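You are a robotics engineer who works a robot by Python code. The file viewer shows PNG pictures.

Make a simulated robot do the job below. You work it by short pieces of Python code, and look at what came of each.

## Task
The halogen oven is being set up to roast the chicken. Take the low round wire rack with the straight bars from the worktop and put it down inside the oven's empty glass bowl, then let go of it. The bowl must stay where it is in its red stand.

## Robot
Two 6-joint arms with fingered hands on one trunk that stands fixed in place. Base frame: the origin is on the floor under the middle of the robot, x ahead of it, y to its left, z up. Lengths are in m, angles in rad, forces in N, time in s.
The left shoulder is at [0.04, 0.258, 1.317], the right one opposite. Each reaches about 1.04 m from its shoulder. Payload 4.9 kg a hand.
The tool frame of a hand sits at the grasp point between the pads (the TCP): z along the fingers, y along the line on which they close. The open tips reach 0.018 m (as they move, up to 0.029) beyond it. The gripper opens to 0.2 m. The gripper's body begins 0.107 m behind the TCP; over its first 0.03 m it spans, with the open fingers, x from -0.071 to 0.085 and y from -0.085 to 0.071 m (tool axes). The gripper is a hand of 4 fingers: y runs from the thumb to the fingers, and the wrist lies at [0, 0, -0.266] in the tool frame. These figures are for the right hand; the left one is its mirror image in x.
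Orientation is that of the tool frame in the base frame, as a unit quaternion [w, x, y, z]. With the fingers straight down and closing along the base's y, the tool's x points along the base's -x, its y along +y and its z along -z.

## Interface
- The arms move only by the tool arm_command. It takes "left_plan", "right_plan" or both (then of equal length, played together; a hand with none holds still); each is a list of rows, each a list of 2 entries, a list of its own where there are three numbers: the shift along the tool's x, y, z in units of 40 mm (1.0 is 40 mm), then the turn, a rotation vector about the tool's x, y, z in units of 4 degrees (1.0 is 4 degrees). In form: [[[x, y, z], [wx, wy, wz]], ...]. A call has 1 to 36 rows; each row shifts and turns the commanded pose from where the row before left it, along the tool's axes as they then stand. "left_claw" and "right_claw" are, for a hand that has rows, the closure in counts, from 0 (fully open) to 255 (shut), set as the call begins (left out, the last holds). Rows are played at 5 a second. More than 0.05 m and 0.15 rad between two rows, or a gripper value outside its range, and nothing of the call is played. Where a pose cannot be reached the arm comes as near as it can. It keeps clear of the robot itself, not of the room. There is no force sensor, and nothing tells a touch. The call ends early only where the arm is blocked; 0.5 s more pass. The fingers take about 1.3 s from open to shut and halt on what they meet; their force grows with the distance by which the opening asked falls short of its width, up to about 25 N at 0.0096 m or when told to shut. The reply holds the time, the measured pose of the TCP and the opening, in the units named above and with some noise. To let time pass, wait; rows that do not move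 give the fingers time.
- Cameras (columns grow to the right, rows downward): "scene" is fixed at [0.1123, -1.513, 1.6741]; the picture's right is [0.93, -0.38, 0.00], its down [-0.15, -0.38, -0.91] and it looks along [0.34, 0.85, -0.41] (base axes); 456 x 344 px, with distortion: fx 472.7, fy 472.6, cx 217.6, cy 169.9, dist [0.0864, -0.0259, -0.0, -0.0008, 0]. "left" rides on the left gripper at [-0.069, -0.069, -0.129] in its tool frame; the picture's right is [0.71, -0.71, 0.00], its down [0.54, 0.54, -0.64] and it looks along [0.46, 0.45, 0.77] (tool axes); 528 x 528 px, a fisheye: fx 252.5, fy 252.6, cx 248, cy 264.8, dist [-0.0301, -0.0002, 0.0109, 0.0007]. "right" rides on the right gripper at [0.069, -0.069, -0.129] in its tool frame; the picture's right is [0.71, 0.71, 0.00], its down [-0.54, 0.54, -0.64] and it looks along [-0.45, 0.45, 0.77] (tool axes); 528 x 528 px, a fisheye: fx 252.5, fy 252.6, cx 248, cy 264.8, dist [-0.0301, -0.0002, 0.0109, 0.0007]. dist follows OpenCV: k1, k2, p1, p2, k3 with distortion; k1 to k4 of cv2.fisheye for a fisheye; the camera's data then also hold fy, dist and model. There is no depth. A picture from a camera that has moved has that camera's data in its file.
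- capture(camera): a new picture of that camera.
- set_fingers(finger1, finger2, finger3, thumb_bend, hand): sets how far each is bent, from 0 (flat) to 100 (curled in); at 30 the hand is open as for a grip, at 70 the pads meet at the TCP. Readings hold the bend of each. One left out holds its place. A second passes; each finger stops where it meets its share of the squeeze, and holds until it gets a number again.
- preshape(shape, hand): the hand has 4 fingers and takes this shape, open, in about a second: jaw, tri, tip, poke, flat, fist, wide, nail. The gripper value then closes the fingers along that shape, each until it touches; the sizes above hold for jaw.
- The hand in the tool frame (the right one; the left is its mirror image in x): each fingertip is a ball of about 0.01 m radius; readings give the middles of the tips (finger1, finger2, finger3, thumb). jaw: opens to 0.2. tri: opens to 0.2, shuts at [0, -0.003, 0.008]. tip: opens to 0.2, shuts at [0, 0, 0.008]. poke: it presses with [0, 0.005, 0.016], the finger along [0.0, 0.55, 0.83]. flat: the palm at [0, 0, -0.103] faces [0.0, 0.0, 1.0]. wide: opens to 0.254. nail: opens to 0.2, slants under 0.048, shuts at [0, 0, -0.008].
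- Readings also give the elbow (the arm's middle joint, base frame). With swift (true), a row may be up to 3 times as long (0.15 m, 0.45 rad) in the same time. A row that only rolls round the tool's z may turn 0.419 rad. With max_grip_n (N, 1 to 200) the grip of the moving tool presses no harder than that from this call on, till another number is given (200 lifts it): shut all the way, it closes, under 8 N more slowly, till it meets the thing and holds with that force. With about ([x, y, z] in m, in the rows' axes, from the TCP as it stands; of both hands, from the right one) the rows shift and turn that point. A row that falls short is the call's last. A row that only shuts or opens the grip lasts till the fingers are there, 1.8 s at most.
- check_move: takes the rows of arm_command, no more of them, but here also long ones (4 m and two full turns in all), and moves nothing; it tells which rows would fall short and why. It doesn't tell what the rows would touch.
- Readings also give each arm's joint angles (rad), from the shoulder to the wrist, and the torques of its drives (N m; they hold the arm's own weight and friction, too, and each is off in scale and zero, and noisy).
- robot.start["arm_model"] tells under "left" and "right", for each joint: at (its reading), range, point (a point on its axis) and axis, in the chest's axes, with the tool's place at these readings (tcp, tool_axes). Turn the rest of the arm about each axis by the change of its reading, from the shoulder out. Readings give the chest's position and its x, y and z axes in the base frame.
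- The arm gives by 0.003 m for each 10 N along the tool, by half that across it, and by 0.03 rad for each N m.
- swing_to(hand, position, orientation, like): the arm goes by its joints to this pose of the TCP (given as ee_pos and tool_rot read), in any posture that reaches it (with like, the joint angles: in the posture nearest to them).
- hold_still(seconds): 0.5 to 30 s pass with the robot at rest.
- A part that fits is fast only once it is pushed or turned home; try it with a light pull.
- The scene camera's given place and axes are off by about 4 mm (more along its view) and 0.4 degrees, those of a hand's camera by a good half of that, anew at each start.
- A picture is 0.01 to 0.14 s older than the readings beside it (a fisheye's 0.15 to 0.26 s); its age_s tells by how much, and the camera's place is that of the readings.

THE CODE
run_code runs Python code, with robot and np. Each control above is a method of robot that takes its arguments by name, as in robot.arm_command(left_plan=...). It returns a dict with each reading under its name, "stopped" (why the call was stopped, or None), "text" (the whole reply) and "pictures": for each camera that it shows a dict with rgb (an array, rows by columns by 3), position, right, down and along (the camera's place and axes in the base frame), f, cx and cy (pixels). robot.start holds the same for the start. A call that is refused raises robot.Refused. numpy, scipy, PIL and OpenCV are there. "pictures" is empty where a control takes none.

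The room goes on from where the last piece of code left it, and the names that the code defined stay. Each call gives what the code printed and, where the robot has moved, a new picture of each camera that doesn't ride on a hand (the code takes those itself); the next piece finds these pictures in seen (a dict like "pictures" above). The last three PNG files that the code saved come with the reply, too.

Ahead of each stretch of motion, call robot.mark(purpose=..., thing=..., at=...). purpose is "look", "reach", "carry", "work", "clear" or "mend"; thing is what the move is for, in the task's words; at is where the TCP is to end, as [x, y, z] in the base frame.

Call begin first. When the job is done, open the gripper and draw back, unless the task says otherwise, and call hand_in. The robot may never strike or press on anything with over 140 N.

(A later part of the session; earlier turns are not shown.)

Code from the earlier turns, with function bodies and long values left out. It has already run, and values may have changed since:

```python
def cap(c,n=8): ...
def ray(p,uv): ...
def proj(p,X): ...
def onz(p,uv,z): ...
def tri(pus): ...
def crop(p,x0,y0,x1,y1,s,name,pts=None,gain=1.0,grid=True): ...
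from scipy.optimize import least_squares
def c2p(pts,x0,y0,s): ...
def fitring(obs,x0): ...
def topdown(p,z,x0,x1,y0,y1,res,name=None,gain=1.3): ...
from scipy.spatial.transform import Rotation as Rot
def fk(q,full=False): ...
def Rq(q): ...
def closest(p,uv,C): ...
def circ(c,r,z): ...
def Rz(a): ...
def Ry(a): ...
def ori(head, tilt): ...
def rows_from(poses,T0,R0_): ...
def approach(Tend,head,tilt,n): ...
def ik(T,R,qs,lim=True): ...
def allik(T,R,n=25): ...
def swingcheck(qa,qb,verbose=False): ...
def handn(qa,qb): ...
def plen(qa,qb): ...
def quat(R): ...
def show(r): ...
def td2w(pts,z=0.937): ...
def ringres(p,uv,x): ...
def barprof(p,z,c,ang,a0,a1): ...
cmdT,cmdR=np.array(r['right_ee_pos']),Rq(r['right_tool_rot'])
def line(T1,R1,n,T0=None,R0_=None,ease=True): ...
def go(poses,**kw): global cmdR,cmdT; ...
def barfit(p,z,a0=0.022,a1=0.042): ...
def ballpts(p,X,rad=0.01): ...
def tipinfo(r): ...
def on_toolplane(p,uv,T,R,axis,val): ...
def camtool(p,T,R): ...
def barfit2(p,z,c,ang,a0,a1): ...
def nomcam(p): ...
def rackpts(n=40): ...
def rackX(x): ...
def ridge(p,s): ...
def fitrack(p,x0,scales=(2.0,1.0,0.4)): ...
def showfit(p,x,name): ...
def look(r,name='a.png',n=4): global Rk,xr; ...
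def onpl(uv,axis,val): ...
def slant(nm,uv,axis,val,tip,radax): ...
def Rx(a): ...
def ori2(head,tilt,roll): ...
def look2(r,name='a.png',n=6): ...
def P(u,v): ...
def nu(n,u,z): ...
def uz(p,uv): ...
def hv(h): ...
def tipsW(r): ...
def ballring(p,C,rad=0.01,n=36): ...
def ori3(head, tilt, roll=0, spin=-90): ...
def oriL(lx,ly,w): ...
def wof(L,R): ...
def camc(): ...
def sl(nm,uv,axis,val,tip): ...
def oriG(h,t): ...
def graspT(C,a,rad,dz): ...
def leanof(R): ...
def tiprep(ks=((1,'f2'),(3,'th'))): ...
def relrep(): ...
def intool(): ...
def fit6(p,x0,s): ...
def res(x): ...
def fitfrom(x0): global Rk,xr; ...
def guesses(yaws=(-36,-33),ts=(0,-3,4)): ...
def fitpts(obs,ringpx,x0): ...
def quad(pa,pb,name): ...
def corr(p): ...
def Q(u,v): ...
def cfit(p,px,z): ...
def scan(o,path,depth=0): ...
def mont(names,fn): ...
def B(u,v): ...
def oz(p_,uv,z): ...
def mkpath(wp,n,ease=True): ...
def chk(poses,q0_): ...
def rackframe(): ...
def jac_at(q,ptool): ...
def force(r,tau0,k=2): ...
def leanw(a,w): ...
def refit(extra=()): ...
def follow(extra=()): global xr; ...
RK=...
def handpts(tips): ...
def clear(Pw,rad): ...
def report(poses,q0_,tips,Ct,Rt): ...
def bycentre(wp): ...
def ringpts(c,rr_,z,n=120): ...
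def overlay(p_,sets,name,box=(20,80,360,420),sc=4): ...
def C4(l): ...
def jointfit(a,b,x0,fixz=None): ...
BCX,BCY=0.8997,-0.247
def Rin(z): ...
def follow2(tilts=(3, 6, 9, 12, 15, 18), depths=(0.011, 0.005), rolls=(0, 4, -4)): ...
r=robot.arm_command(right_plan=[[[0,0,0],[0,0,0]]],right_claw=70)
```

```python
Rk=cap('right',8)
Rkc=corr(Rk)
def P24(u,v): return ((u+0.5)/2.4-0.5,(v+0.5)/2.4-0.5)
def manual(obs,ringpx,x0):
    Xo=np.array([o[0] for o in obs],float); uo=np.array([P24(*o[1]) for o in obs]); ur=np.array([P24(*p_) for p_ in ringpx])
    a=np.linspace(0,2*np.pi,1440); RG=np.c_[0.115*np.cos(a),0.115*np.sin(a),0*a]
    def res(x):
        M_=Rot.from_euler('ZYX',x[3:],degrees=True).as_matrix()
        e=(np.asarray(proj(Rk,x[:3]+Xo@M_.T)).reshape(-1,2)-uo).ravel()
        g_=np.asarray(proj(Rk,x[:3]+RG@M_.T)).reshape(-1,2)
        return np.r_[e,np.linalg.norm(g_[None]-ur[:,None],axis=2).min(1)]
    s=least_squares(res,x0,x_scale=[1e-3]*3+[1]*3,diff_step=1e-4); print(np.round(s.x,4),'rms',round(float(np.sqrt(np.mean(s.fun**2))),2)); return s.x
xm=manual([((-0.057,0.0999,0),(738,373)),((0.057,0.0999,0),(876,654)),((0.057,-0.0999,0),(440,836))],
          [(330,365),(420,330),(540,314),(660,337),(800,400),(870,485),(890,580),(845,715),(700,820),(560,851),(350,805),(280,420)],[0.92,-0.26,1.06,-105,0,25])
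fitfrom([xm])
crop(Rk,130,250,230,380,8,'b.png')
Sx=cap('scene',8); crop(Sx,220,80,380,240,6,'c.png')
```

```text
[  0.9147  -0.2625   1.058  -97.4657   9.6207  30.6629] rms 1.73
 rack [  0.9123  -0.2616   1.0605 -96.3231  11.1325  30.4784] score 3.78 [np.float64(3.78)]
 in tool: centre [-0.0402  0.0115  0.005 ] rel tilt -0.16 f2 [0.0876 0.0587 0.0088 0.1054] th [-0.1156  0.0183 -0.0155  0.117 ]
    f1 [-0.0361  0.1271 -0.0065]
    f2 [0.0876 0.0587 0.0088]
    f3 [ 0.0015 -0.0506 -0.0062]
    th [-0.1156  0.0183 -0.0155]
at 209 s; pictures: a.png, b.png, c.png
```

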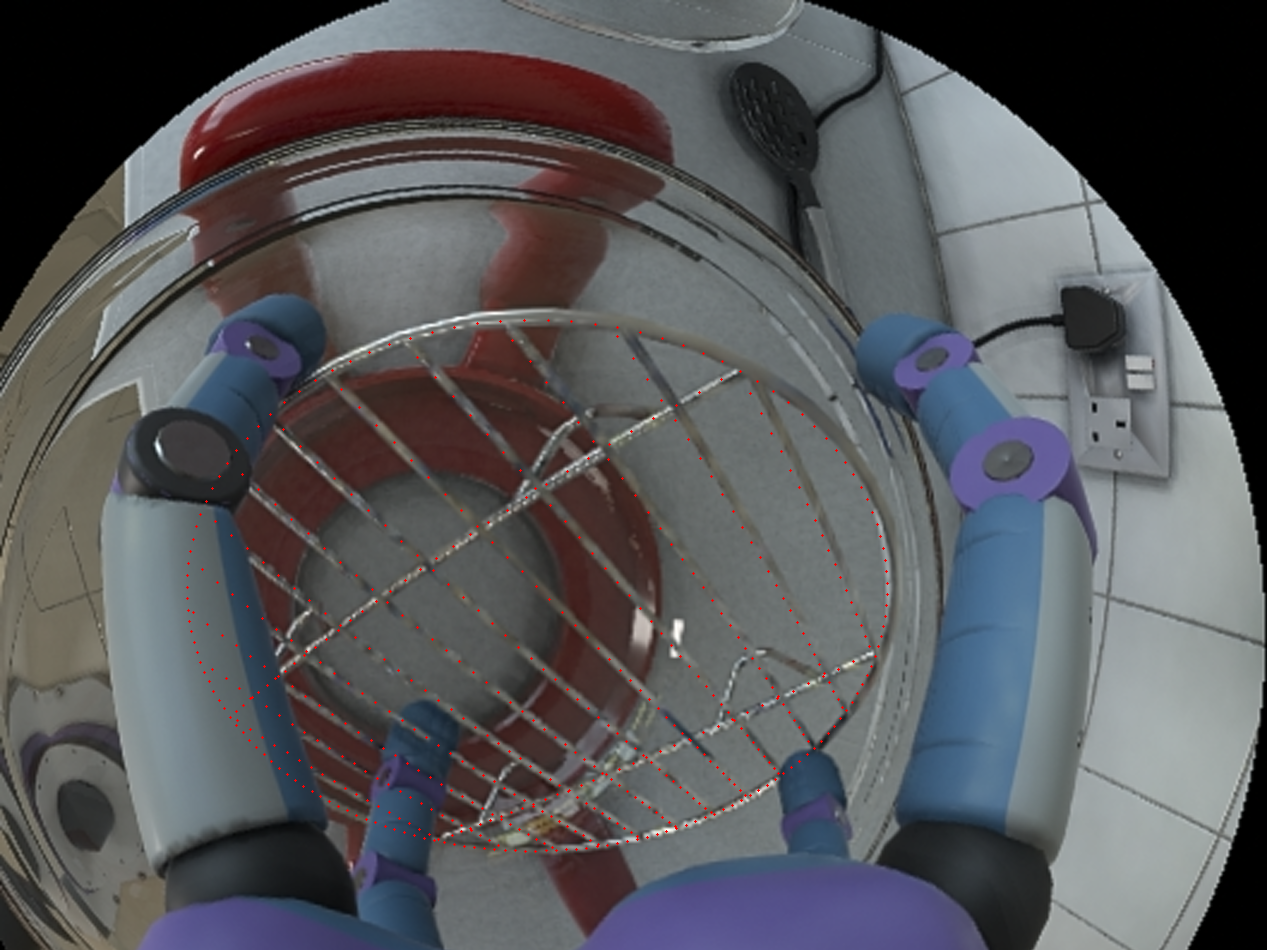

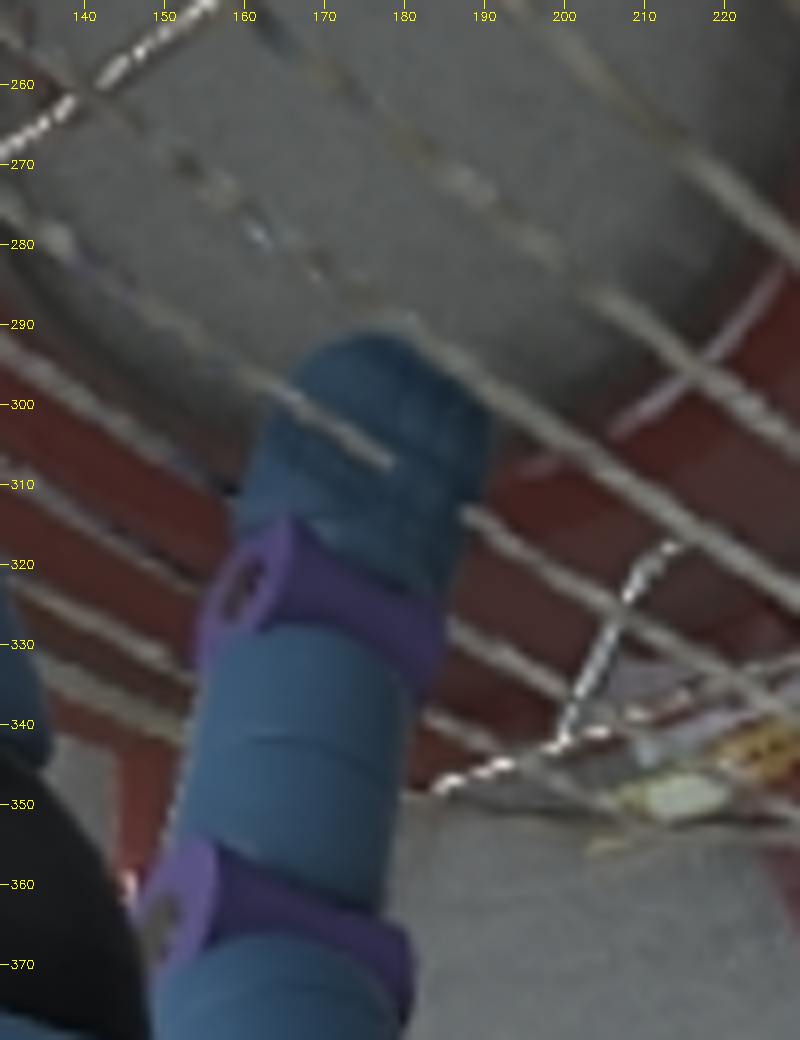

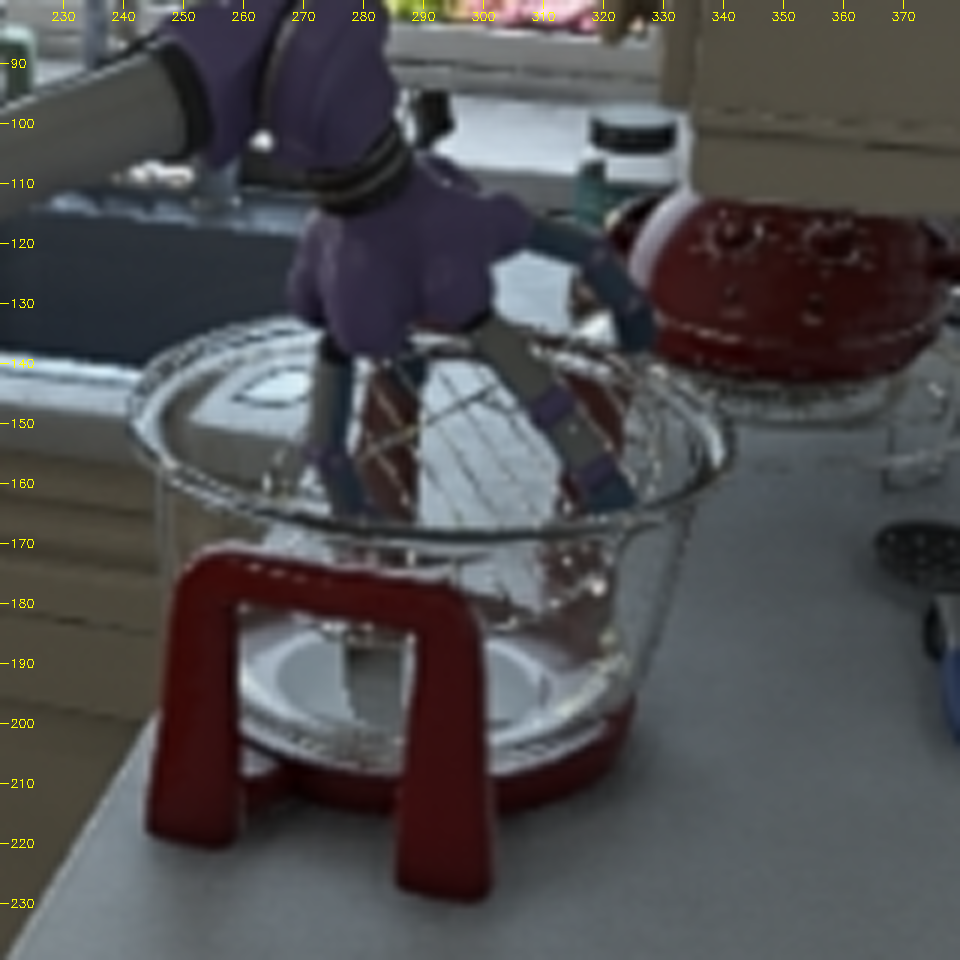

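```python
r=robot.set_fingers(finger3=33,finger1=35,finger2=30,thumb_bend=27,hand='right'); show(r)
def follow3(tilts,depths=(0.006,),rolls=(0,),yaws=(0,),sx=(0.001,)):
    Rn=Rq(r['right_tool_rot']); Tn=np.array(r['right_ee_pos']); t3=np.array(r['right_fingertips'][2])
    Rb=np.array([[0,1,0],[1,0,0],[0,0,-1.]])
    gs=[]
    for a in tilts:
        for dp in depths:
            for ro in rolls:
                for ya in yaws:
                    Rr_=Rb@Rot.from_euler('zxy',[ya,-a,ro],degrees=True).as_matrix()
                    Cc=t3-Rr_@np.array([sx[0],-0.052,-dp])
                    gs.append(list(Tn+Rn@Cc)+list(Rot.from_matrix(Rn@Rr_).as_euler('ZYX',degrees=True)))
    import io,contextlib
    b=io.StringIO()
    with contextlib.redirect_stdout(b): fitfrom(gs)
    t=b.getvalue(); i=t.find('[np.float'); j=t.find(']\n',i); print(t[:i]+t[j+1:])
follow3((12,16,20,24),rolls=(0,6,12),yaws=(-12,-6))
```

```text
t 210.1 stopped None pos [0.9441, -0.2467, 1.0867] rot [-0.002, 0.962, 0.0, 0.272] gap 0.1242 fingers bend [35.0, 30.0, 33.0, 31.0]
 tips [[0.0981, -0.0004, 0.0084], [0.0002, 0.1098, 0.0089], [-0.1021, 0.001, 0.0105], [-0.0004, -0.0987, 0.0119]]
 q [1.314, -0.014, 0.0, 0.485, 0.422, -1.482, 2.014] tau [38.91, -1.39, -0.13, 13.81, 0.01, 0.89, -0.05]
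 rack [  0.9052  -0.2623   1.0491 -98.6455  19.1034  17.886 ] score 3.3 
 in tool: centre [-0.0521  0.0122  0.0109] rel tilt 10.27 f2 [0.0757 0.0724 0.0361 0.1047] th [-0.1186  0.022  -0.0206  0.1206]
    f1 [-0.056   0.1377  0.025 ]
    f2 [0.0757 0.0724 0.0361]
    f3 [ 0.004  -0.0498 -0.0111]
    th [-0.1186  0.022  -0.0206]
at 210 s; pictures: scene, a.png
```

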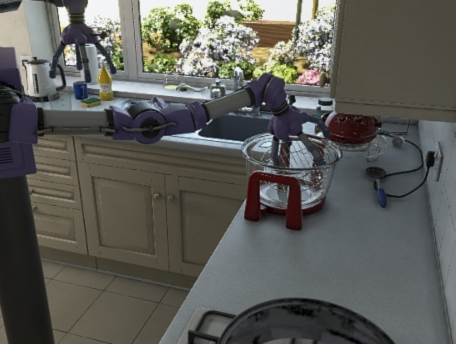

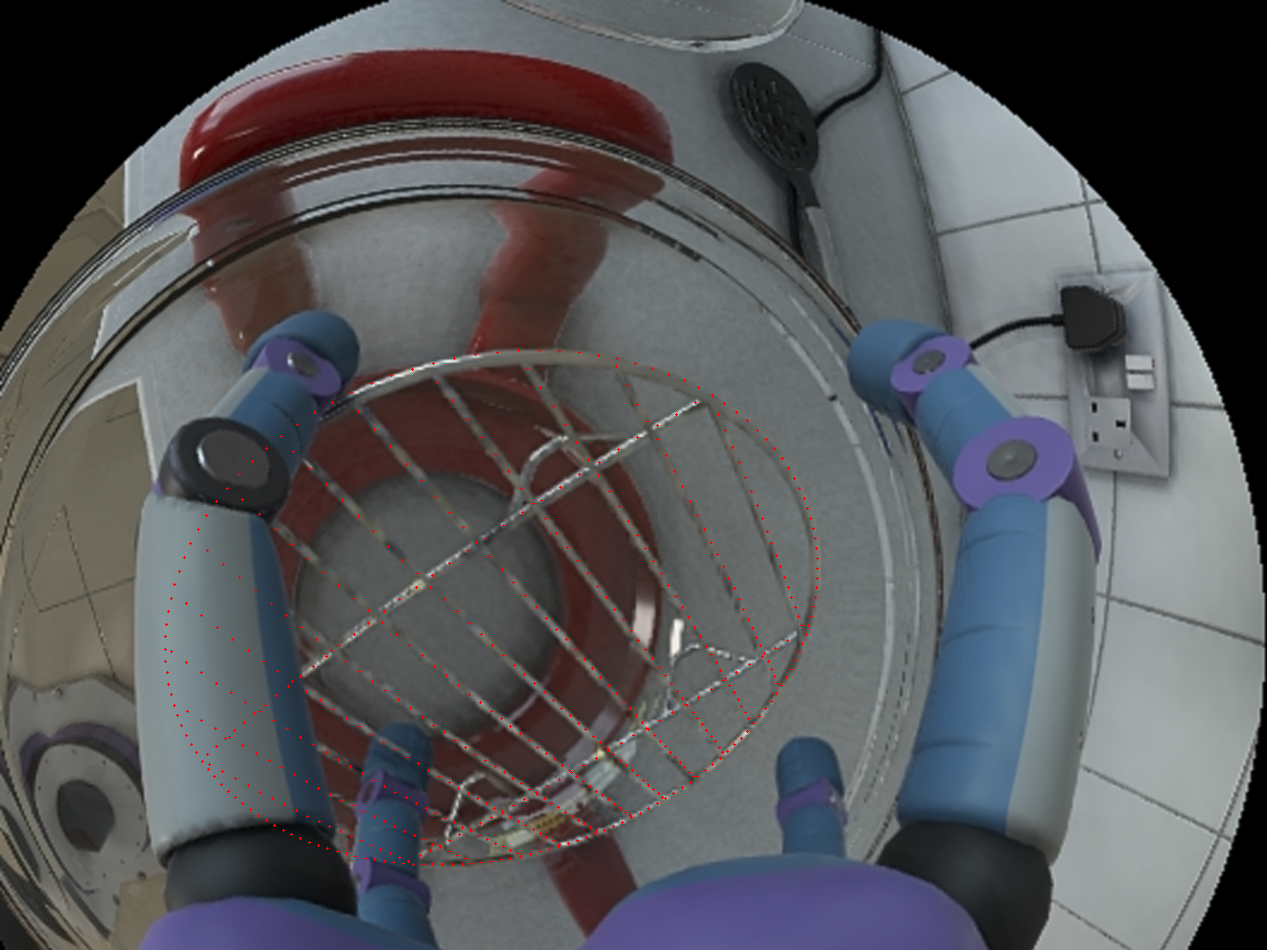

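```python
r=robot.set_fingers(thumb_bend=25,hand='right'); show(r)
follow3((10,14,18,22),rolls=(-6,0,6,12,18),yaws=(-16,-10,-4),depths=(0.008,))
```

```text
t 211.1 stopped None pos [0.9441, -0.2466, 1.0867] rot [-0.003, 0.962, 0.0, 0.272] gap 0.1317 fingers bend [35.0, 30.0, 32.0, 30.0]
 tips [[0.0962, 0.0008, 0.008], [0.0002, 0.1098, 0.0089], [-0.1049, -0.0006, 0.0093], [-0.0004, -0.1105, 0.0088]]
 q [1.314, -0.014, 0.0, 0.485, 0.422, -1.482, 2.014] tau [38.95, -1.31, -0.09, 13.47, -0.02, 0.85, -0.06]
 rack [  0.9053  -0.2595   1.045  -97.7038  12.6305  14.952 ] score 3.74 
 in tool: centre [-0.0543  0.0095  0.0146] rel tilt 14.8 f2 [0.0842 0.0683 0.0363 0.1084] th [-0.1289  0.0268 -0.0015  0.1316]
    f1 [-0.043   0.1382  0.0426]
    f2 [0.0842 0.0683 0.0363]
    f3 [ 0.0011 -0.051  -0.0094]
    th [-0.1289  0.0268 -0.0015]
at 211 s; pictures: scene, a.png
```

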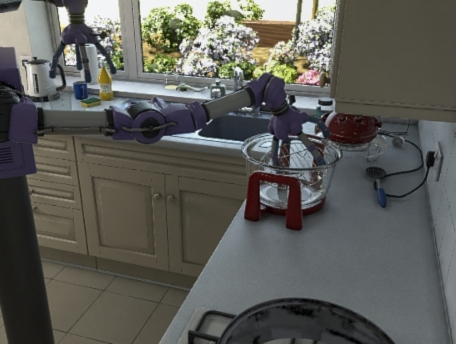

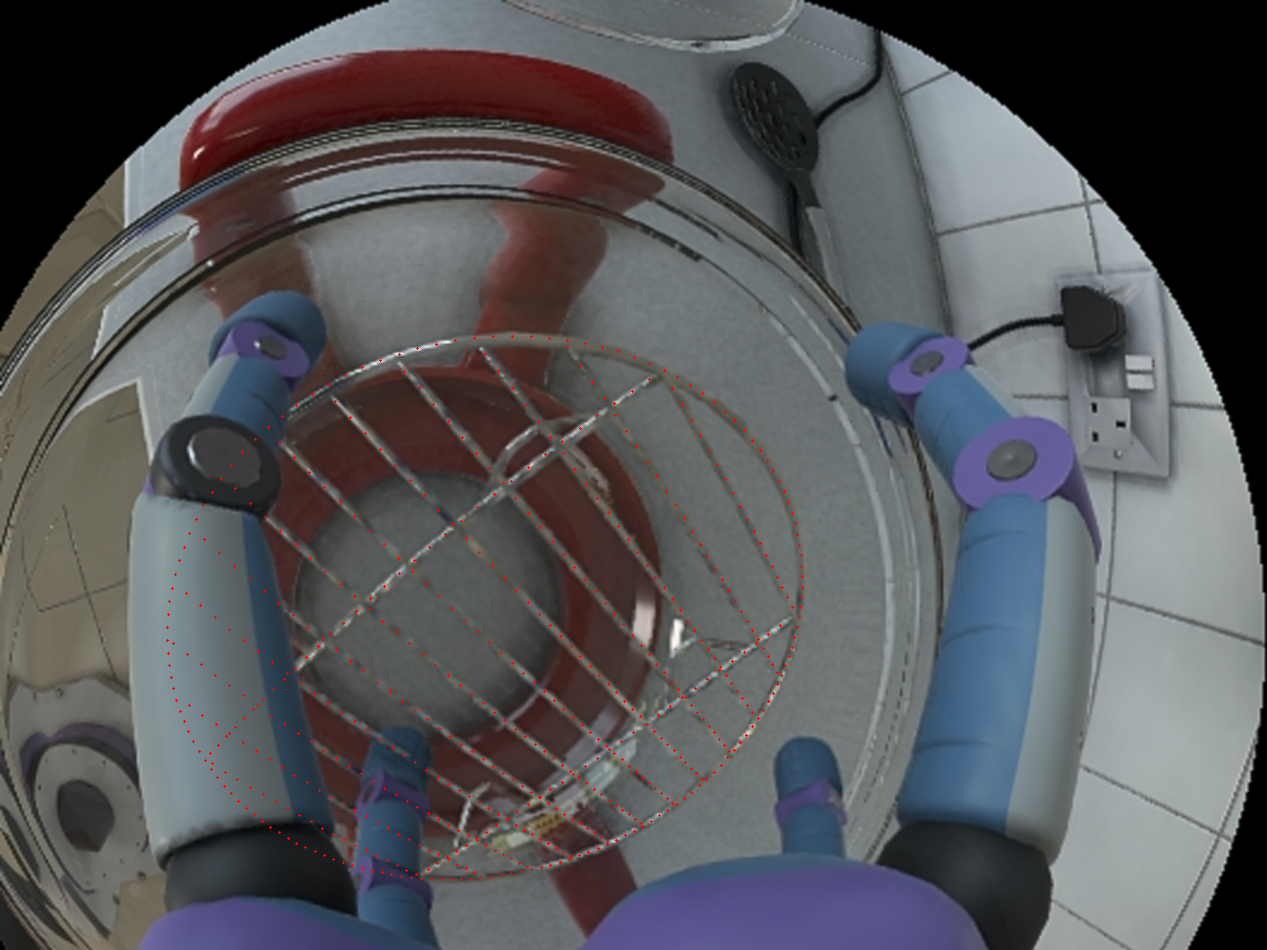

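```python
r=robot.set_fingers(finger3=29,finger1=52,finger2=50,hand='right'); show(r)
follow3((15,19,23,27),rolls=(-6,0,6,12),yaws=(-16,-10,-4),depths=(0.009,))
```

```text
t 212.5 stopped None pos [0.9442, -0.2466, 1.0867] rot [-0.003, 0.962, 0.0, 0.272] gap 0.1079 fingers bend [52.0, 41.0, 24.0, 31.0]
 tips [[0.0556, 0.0004, 0.0085], [-0.0002, 0.0797, 0.0144], [-0.1192, -0.0016, 0.0046], [-0.0004, -0.1105, 0.0088]]
 q [1.314, -0.014, 0.0, 0.485, 0.422, -1.482, 2.014] tau [38.42, -1.25, 0.07, 13.44, 0.03, 0.77, 0.01]
 rack [   0.895    -0.259     1.0324 -100.2204   10.5892    3.5037] score 3.69 
 in tool: centre [-0.0696  0.009   0.0198] rel tilt 26.18 f2 [0.0511 0.071  0.0467 0.0875] th [-0.1333  0.0323  0.02    0.1371]
    f1 [-0.0396  0.1017  0.0631]
    f2 [0.0511 0.071  0.0467]
    f3 [ 0.0009 -0.052  -0.0099]
    th [-0.1333  0.0323  0.02  ]
at 213 s; pictures: scene, a.png
```

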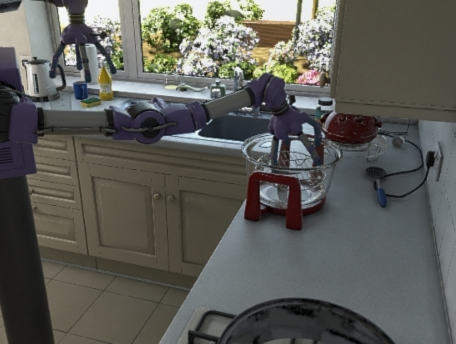

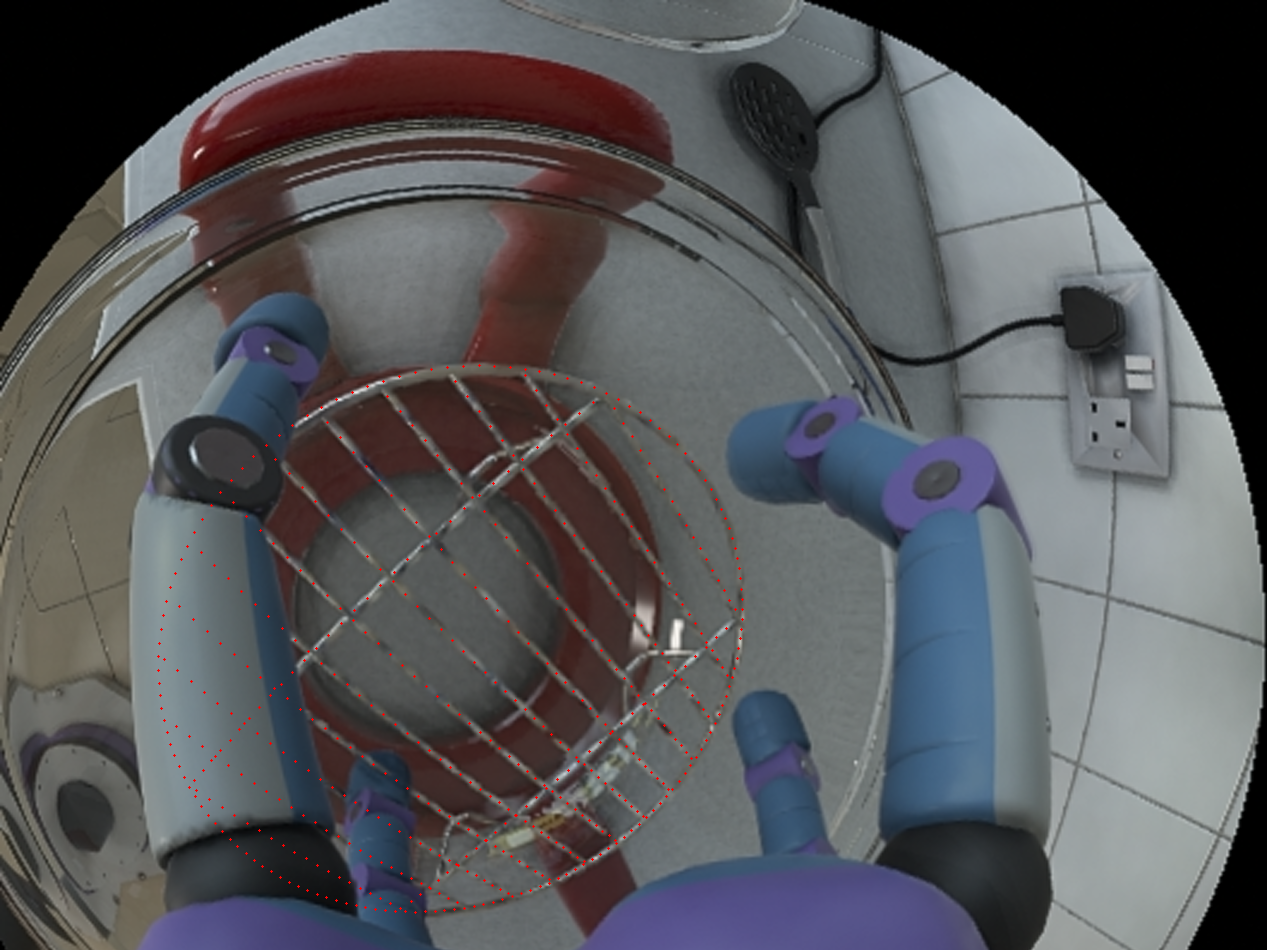

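```python
r=robot.set_fingers(thumb_bend=51,hand='right'); show(r)
follow3((23,26,29),rolls=(0,6,12),yaws=(-14,-10,-6),depths=(0.009,))
```

```text
t 213.8 stopped None pos [0.9442, -0.2466, 1.0868] rot [-0.003, 0.962, 0.0, 0.272] gap 0.0716 fingers bend [52.0, 49.0, 24.0, 51.0]
 tips [[0.0553, 0.0004, 0.0078], [0.0004, 0.0618, 0.0081], [-0.1192, -0.0016, 0.0046], [0.0001, -0.0676, 0.0118]]
 q [1.314, -0.014, 0.0, 0.485, 0.422, -1.482, 2.014] tau [38.92, -1.13, -0.06, 13.62, 0.03, 0.83, -0.03]
 rack [   0.8942   -0.2587    1.0319 -100.3614   10.2049    1.9777] score 3.46 
 in tool: centre [-0.0706  0.0088  0.0199] rel tilt 27.76 f2 [0.0335 0.0649 0.0516 0.073 ] th [-0.0916  0.0423  0.027   0.1009]
    f1 [-0.0393  0.1002  0.067 ]
    f2 [0.0335 0.0649 0.0516]
    f3 [ 0.0009 -0.0508 -0.0107]
    th [-0.0916  0.0423  0.027 ]
at 214 s; pictures: scene, a.png
```

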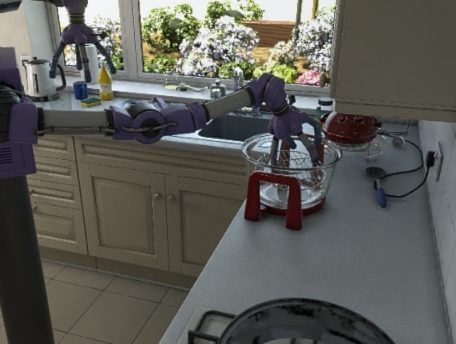

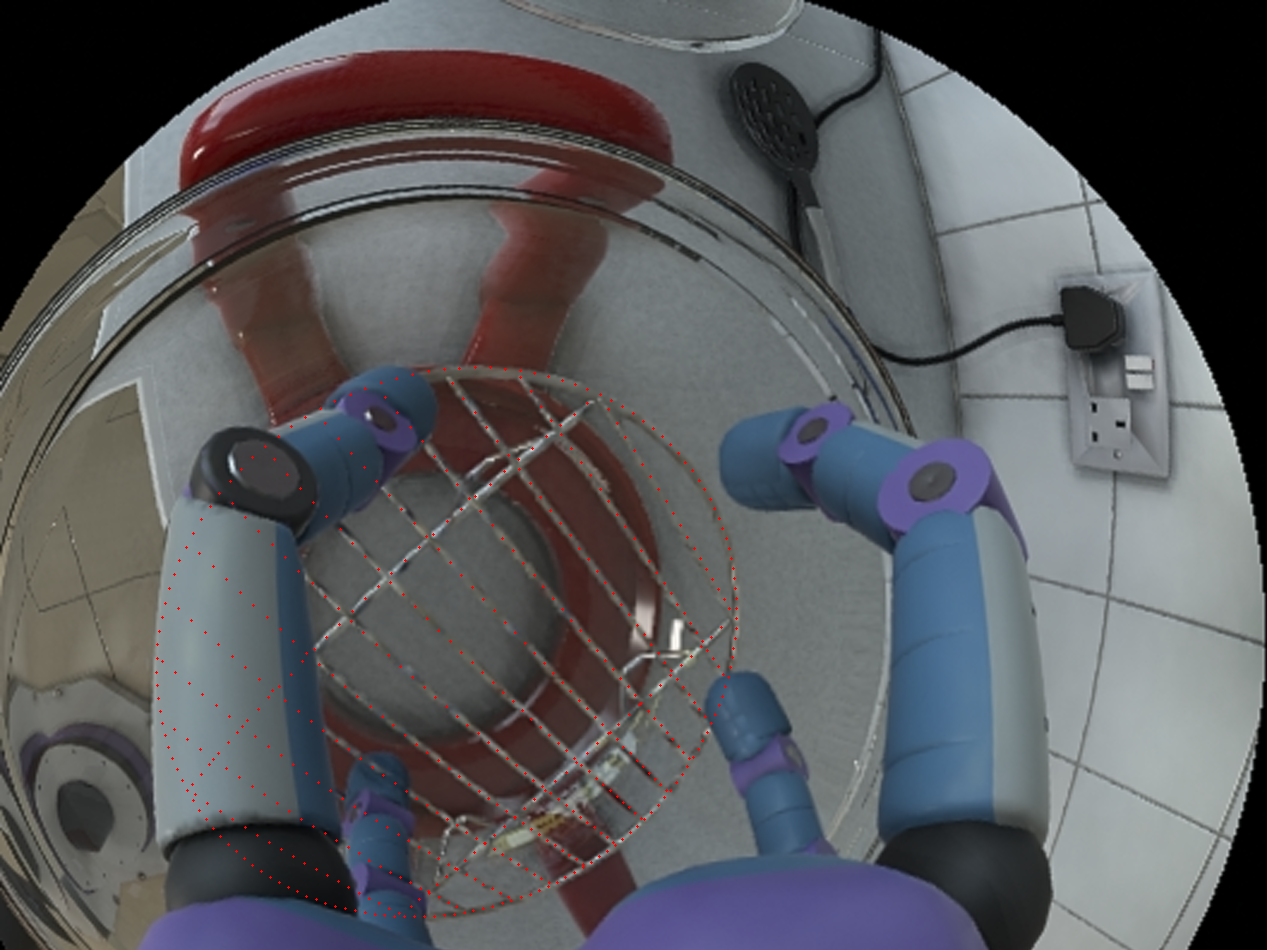

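```python
tau1=np.array(r['right_joint torques'])
seg4=line(cmdT+np.array([-0.003,0.008,-0.050]),oriL(31.5,0,0),8)
cm=robot.check_move(right_plan=rows_from(seg4,cmdT,cmdR)); print(cm['text'])
Ct,Rt=rackframe()
report([(T_+np.array([0.004,-0.0038,0.0017]),R__) for T_,R__ in seg4],r['right_joint angles'],r['right_fingertips'],Ct,Rt)
if 'every row is in reach' in cm['text']:
    robot.mark(purpose="carry", thing="low round wire rack", at=[0.941,-0.239,1.037])
    r=go(seg4)
    force(r,tau1)
    follow3((25,28,31),rolls=(0,3,6,10),yaws=(-14,-10,-6),depths=(0.010,))
    Sx=cap('scene',8); crop(Sx,220,100,360,240,7,'c.png')
```

```text
every row is in reach
right fingertips at the last pose, as now bent (base frame): [[0.99, -0.238, 1.058], [0.944, -0.299, 1.028], [0.84, -0.236, 0.97], [0.945, -0.171, 1.026]]
[ 0.944 -0.246  1.083] c [ 0.894 -0.255  1.029] q [ 1.31 -0.02  0.49  0.42 -1.48  2.02] 0.0 rack b,h [0.011 0.029] hand b,c,k,h [0.036 0.109 0.127 0.098]
[ 0.943 -0.245  1.077] c [ 0.894 -0.254  1.023] q [ 1.3  -0.02  0.49  0.41 -1.47  2.01] 0.0 rack b,h [0.01 0.03] hand b,c,k,h [0.036 0.113 0.13  0.098]
[ 0.943 -0.244  1.069] c [ 0.893 -0.252  1.016] q [ 1.29 -0.02  0.5   0.41 -1.46  2.01] 0.0 rack b,h [0.009 0.03 ] hand b,c,k,h [0.035 0.118 0.134 0.099]
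[ 0.942 -0.242  1.062] c [ 0.893 -0.251  1.008] q [ 1.28 -0.02  0.5   0.4  -1.45  2.01] 0.0 rack b,h [0.008 0.031] hand b,c,k,h [0.033 0.123 0.138 0.098]
[ 0.942 -0.241  1.054] c [ 0.892 -0.25   1.   ] q [ 1.27 -0.02  0.5   0.4  -1.44  2.01] 0.0 rack b,h [0.006 0.032] hand b,c,k,h [0.025 0.128 0.142 0.096]
[ 0.942 -0.24   1.047] c [ 0.892 -0.249  0.993] q [ 1.26 -0.02  0.5   0.39 -1.43  2.  ] 0.0 rack b,h [0.003 0.032] hand b,c,k,h [0.018 0.134 0.146 0.096]
[ 0.941 -0.239  1.041] c [ 0.891 -0.248  0.987] q [ 1.25 -0.03  0.5   0.38 -1.42  2.  ] 0.0 rack b,h [0.001 0.033] hand b,c,k,h [0.012 0.138 0.15  0.095]
[ 0.941 -0.238  1.037] c [ 0.891 -0.247  0.983] q [ 1.24 -0.03  0.5   0.38 -1.41  2.  ] 0.0 rack b,h [0.001 0.033] hand b,c,k,h [0.008 0.142 0.152 0.094]
t 215.9 stopped None pos [0.9379, -0.2377, 1.0338] rot [-0.003, 0.962, 0.0, 0.272] gap 0.0646 fingers bend [52.0, 50.0, 22.0, 51.0]
 tips [[0.0553, 0.0004, 0.0078], [0.0004, 0.0598, 0.0081], [-0.1209, -0.0012, 0.0033], [-0.0004, -0.0571, 0.0091]]
 q [1.225, -0.026, 0.0, 0.529, 0.389, -1.422, 2.002] tau [38.23, -1.63, -0.09, 13.7, -0.06, 0.82, -0.05]
 err [ 0.0009 -0.003  -0.0012] [ 0.33 -0.08  0.09]
 dtau [-0.69 -0.5  -0.03  0.08 -0.09 -0.01 -0.02] F on world [ 0.2 -0.2 -0.4] along w -0.1
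 rack [   0.8878   -0.2497    0.9769 -100.8128    7.8497   -1.0606] score 2.5 
 in tool: centre [-0.0744  0.0086  0.0222] rel tilt 31.25 f2 [0.0326 0.0638 0.0572 0.0717] th [-0.081   0.0421  0.0404  0.0913]
    f1 [-0.0378  0.0981  0.0778]
    f2 [0.0326 0.0638 0.0572]
    f3 [ 0.0007 -0.0503 -0.0092]
    th [-0.081   0.0421  0.0404]
at 216 s; pictures: scene, a.png, c.png
```

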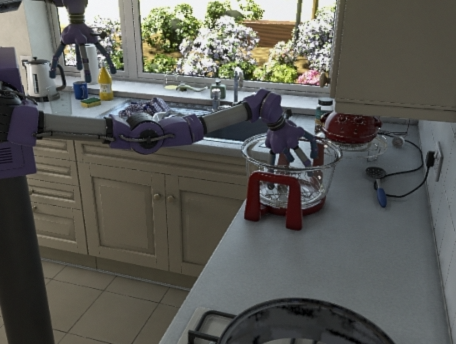

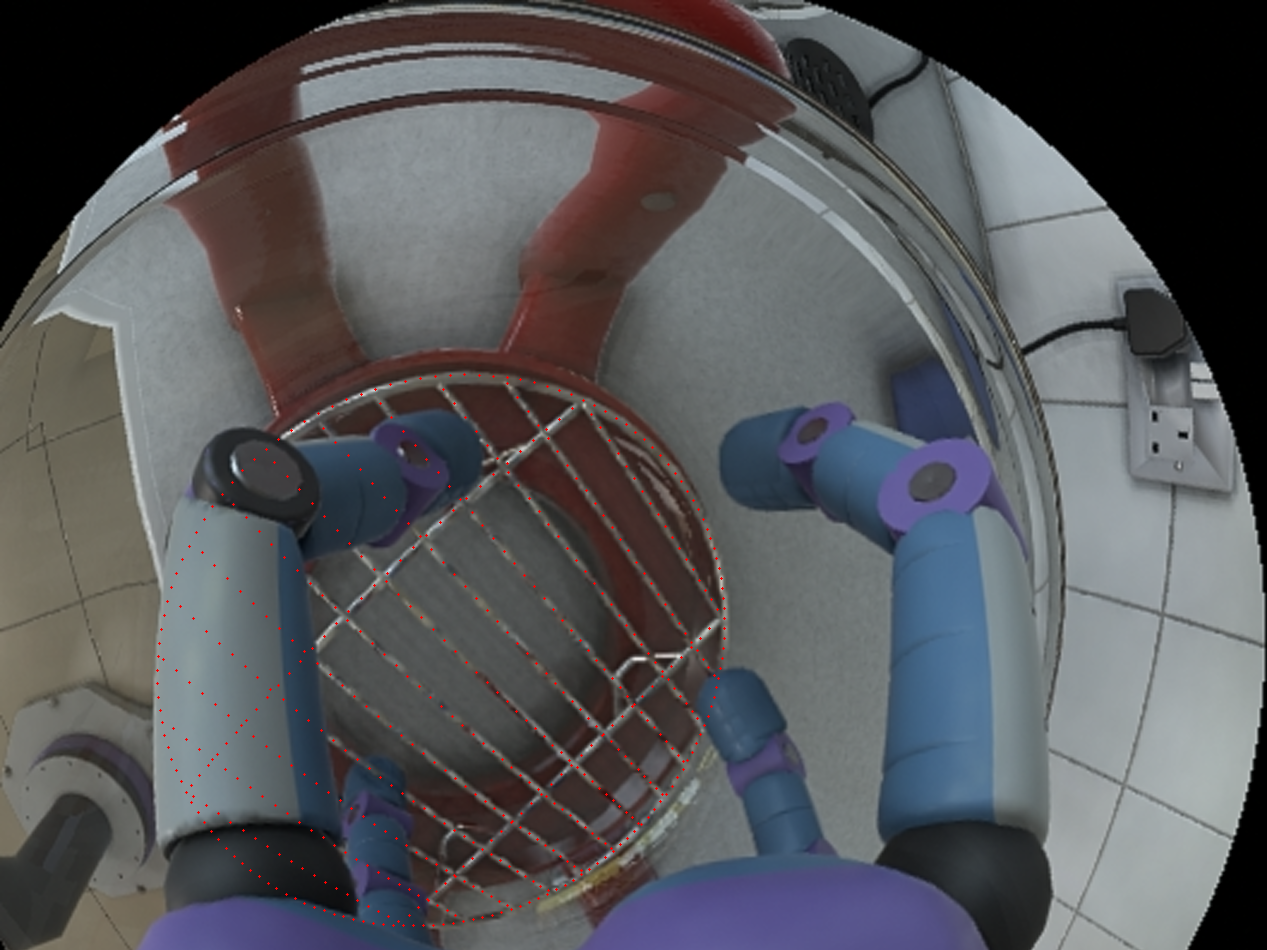

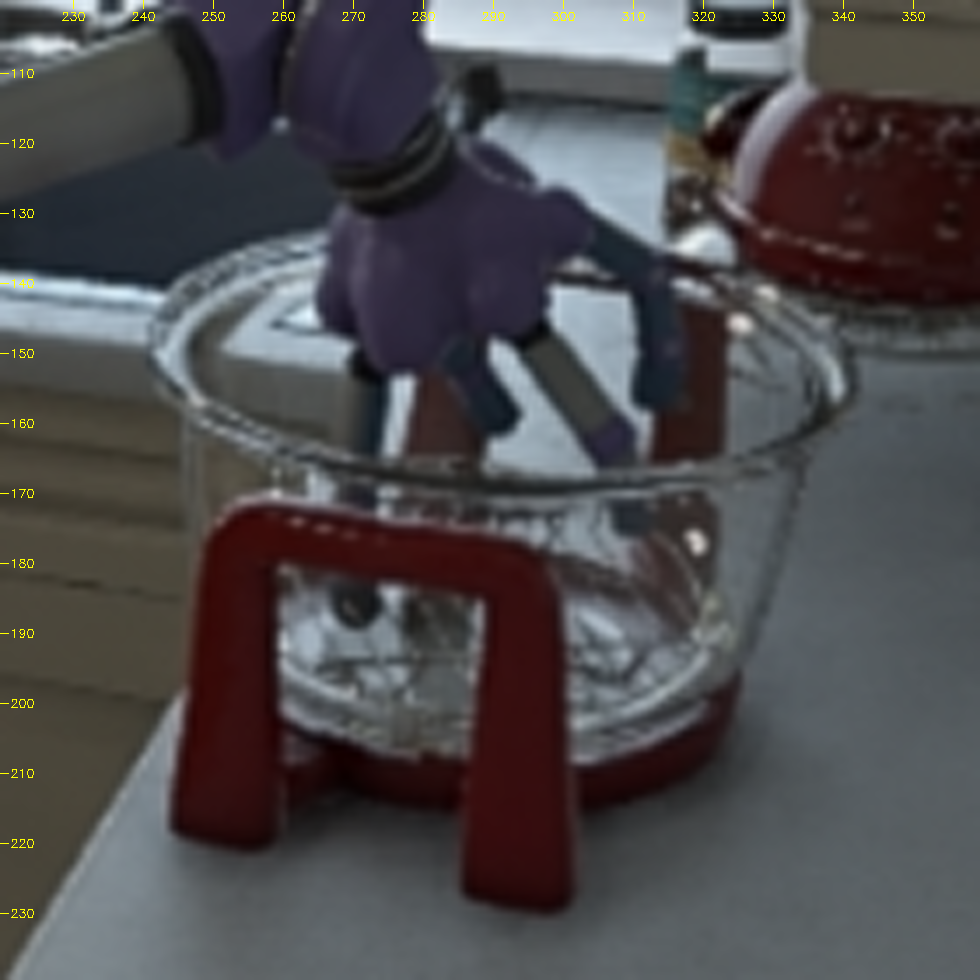

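```python
robot.mark(purpose="clear", thing="low round wire rack", at=[0.926,-0.238,1.017])
T0_=cmdT.copy()
sink=[0.002,0.005,0.008,0.011,0.014,0.016,0.017]; bk=[0,0,0.001,0.004,0.007,0.010,0.012]; ln=[31.5,31.5,31.1,30.2,29.2,28.2,27.5]
seg5=[(T0_+np.array([-b,0,-s_]),oriL(l_,0,0)) for s_,b,l_ in zip(sink,bk,ln)]
cm=robot.check_move(right_plan=rows_from(seg5,cmdT,cmdR)); print(cm['text'])
if 'every row is in reach' in cm['text']:
    r=go(seg5,right_claw=122)
    force(r,tau1)
    print(tipsW(r))
    gs=[[x_,-0.25,0.969+0.06*np.sin(np.radians(t_)),-100,0,t_] for x_ in (0.895,0.905,0.915) for t_ in (0,8,16,22)]
    fitfrom(gs)
    Sx=cap('scene',8); crop(Sx,220,100,360,240,7,'c.png')
```

```text
every row is in reach
right fingertips at the last pose, as now bent (base frame): [[0.98, -0.238, 1.037], [0.931, -0.298, 1.012], [0.821, -0.236, 0.96], [0.931, -0.181, 1.011]]
t 217.9 stopped None pos [0.9282, -0.2364, 1.0195] rot [-0.001, 0.971, -0.001, 0.237] gap 0.1277 wide bend [46.0, 47.0, 37.0, 46.0]
 tips [[0.071, -0.0002, 0.0084], [0.002, 0.0685, 0.0073], [-0.0924, -0.0021, 0.0073], [0.0001, -0.0696, 0.0079]]
 q [1.274, -0.026, 0.0, 0.421, 0.396, -1.438, 2.011] tau [37.97, -0.85, 0.2, 13.01, 0.1, 0.61, 0.01]
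 err [ 0.0032 -0.0017  0.0015] [ 0.14  0.07 -0.08]
 dtau [-0.95  0.28  0.26 -0.61  0.07 -0.22  0.04] F on world [-1.   0.2 -0.8] along w -0.1
[[ 0.99508624 -0.23635936  1.04475528]
 [ 0.93323763 -0.30489384  1.01377665]
 [ 0.84955676 -0.23406582  0.97045663]
 [ 0.93203065 -0.16678891  1.01270275]]
 rack [  0.9097  -0.2453   0.9937 -94.3301   1.3205  12.9845] score 1.95 [np.float64(0.98), np.float64(1.26), np.float64(0.78), np.float64(0.78), np.float64(1.45), np.float64(1.75), np.float64(1.95), np.float64(1.33), np.float64(1.06), np.float64(1.0), np.float64(0.98), np.float64(0.87)]
 in tool: centre [-0.0283  0.0061  0.0155] rel tilt 14.49 f2 [0.06   0.032  0.0156 0.0681] th [-0.0775  0.0196  0.0142  0.0799]
    f1 [-0.0137  0.0936  0.0317]
    f2 [0.06   0.032  0.0156]
    f3 [-0.0032 -0.0646 -0.0082]
    th [-0.0775  0.0196  0.0142]
at 218 s; pictures: scene, a.png, c.png
```

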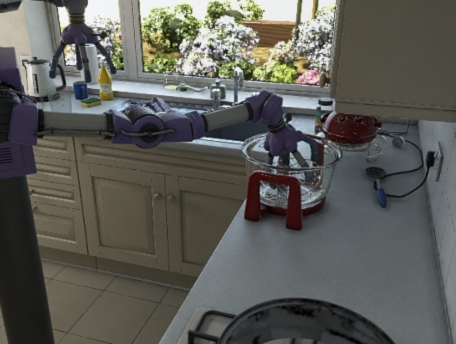

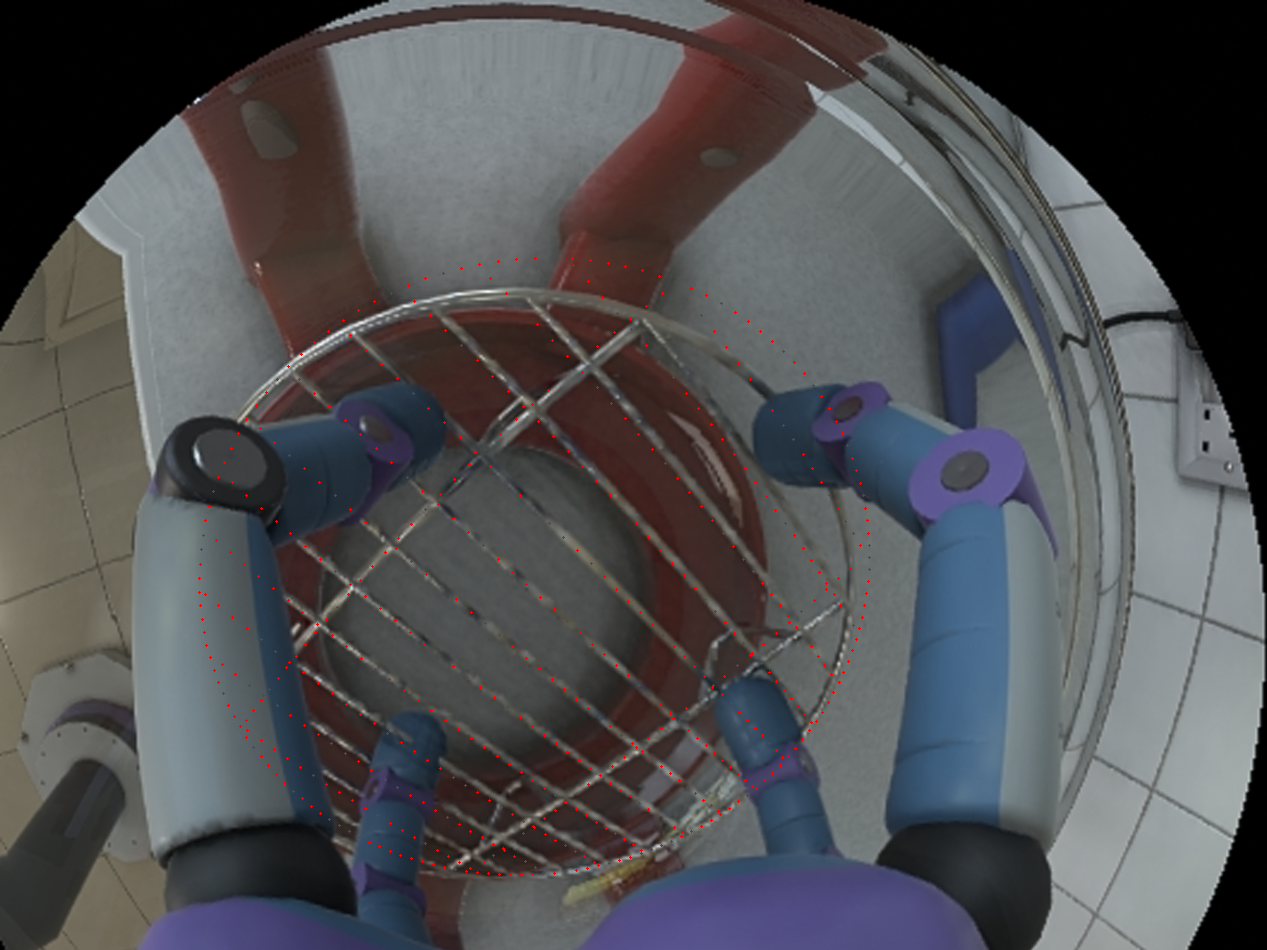

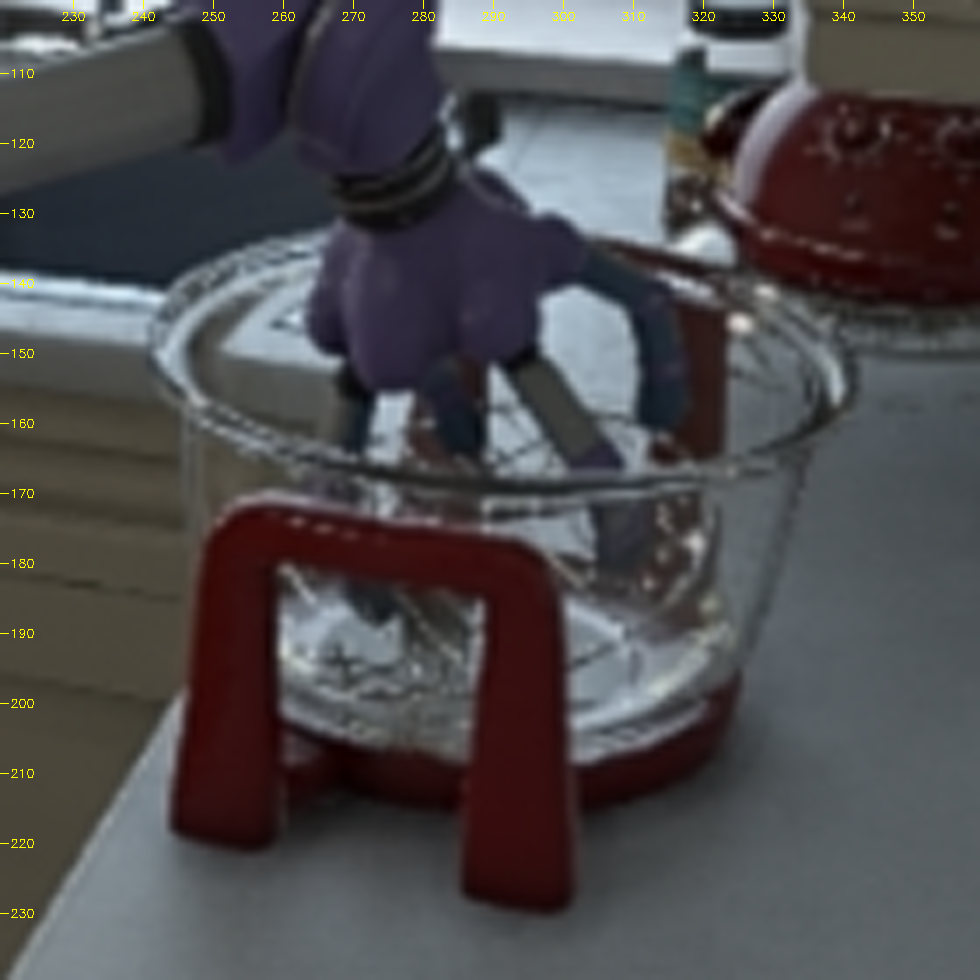

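```python
xm=manual([((-0.057,0.0999,0),(643,323)),((0.057,0.0999,0),(846,603)),((0.057,-0.0999,0),(452,866))],
          [(290,368),(390,310),(510,291),(600,305),(740,372),(838,500),(848,570),(825,700),(690,828),(540,876),(340,835),(245,415)],[0.90,-0.25,0.99,-96,0,15])
fitfrom([xm])
crop(Rk,130,250,230,380,8,'b.png')
Ct,Rt=rackframe()
Rn=Rq(r['right_tool_rot']); Tn=np.array(r['right_ee_pos'])
Wk=Tn+(Ct+RK@Rt.T)@Rn.T
print('centre',np.round(Tn+Rn@Ct,4)); print('feet',np.round(Wk[48:],4)); 
print('ring',[(round(float(np.hypot(p_[0]-BCX,p_[1]-BCY)),3),round(float(p_[2]),3)) for p_ in Wk[:48:6]])
```

```text
[  0.8933  -0.243    0.9914 -94.359    2.4743  19.3402] rms 1.17
 rack [  0.8931  -0.2424   0.994  -94.2887   3.1843  18.7391] score 3.49 [np.float64(3.49)]
 in tool: centre [-0.0427  0.0032  0.0075] rel tilt 8.61 f2 [0.061  0.0497 0.0086 0.0787] th [-0.0764  0.0359  0.0041  0.0844]
    f1 [-0.0137  0.1118  0.016 ]
    f2 [0.061  0.0497 0.0086]
    f3 [-0.0008 -0.0494 -0.0074]
    th [-0.0764  0.0359  0.0041]
centre [ 0.8937 -0.2395  0.9931]
feet [[ 0.8549 -0.1771  0.9532]
 [ 0.8445 -0.1761  0.9497]
 [ 0.9586 -0.187   0.9883]
 [ 0.969  -0.1879  0.9918]
 [ 0.8462 -0.2906  0.9469]
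 [ 0.8358 -0.2896  0.9434]
 [ 0.95   -0.3004  0.982 ]
 [ 0.9604 -0.3014  0.9855]]
ring [(0.11, 0.987), (0.105, 1.015), (0.104, 1.03), (0.113, 1.024), (0.124, 1.0), (0.124, 0.971), (0.117, 0.956), (0.112, 0.962)]
at 218 s; pictures: a.png, b.png
```

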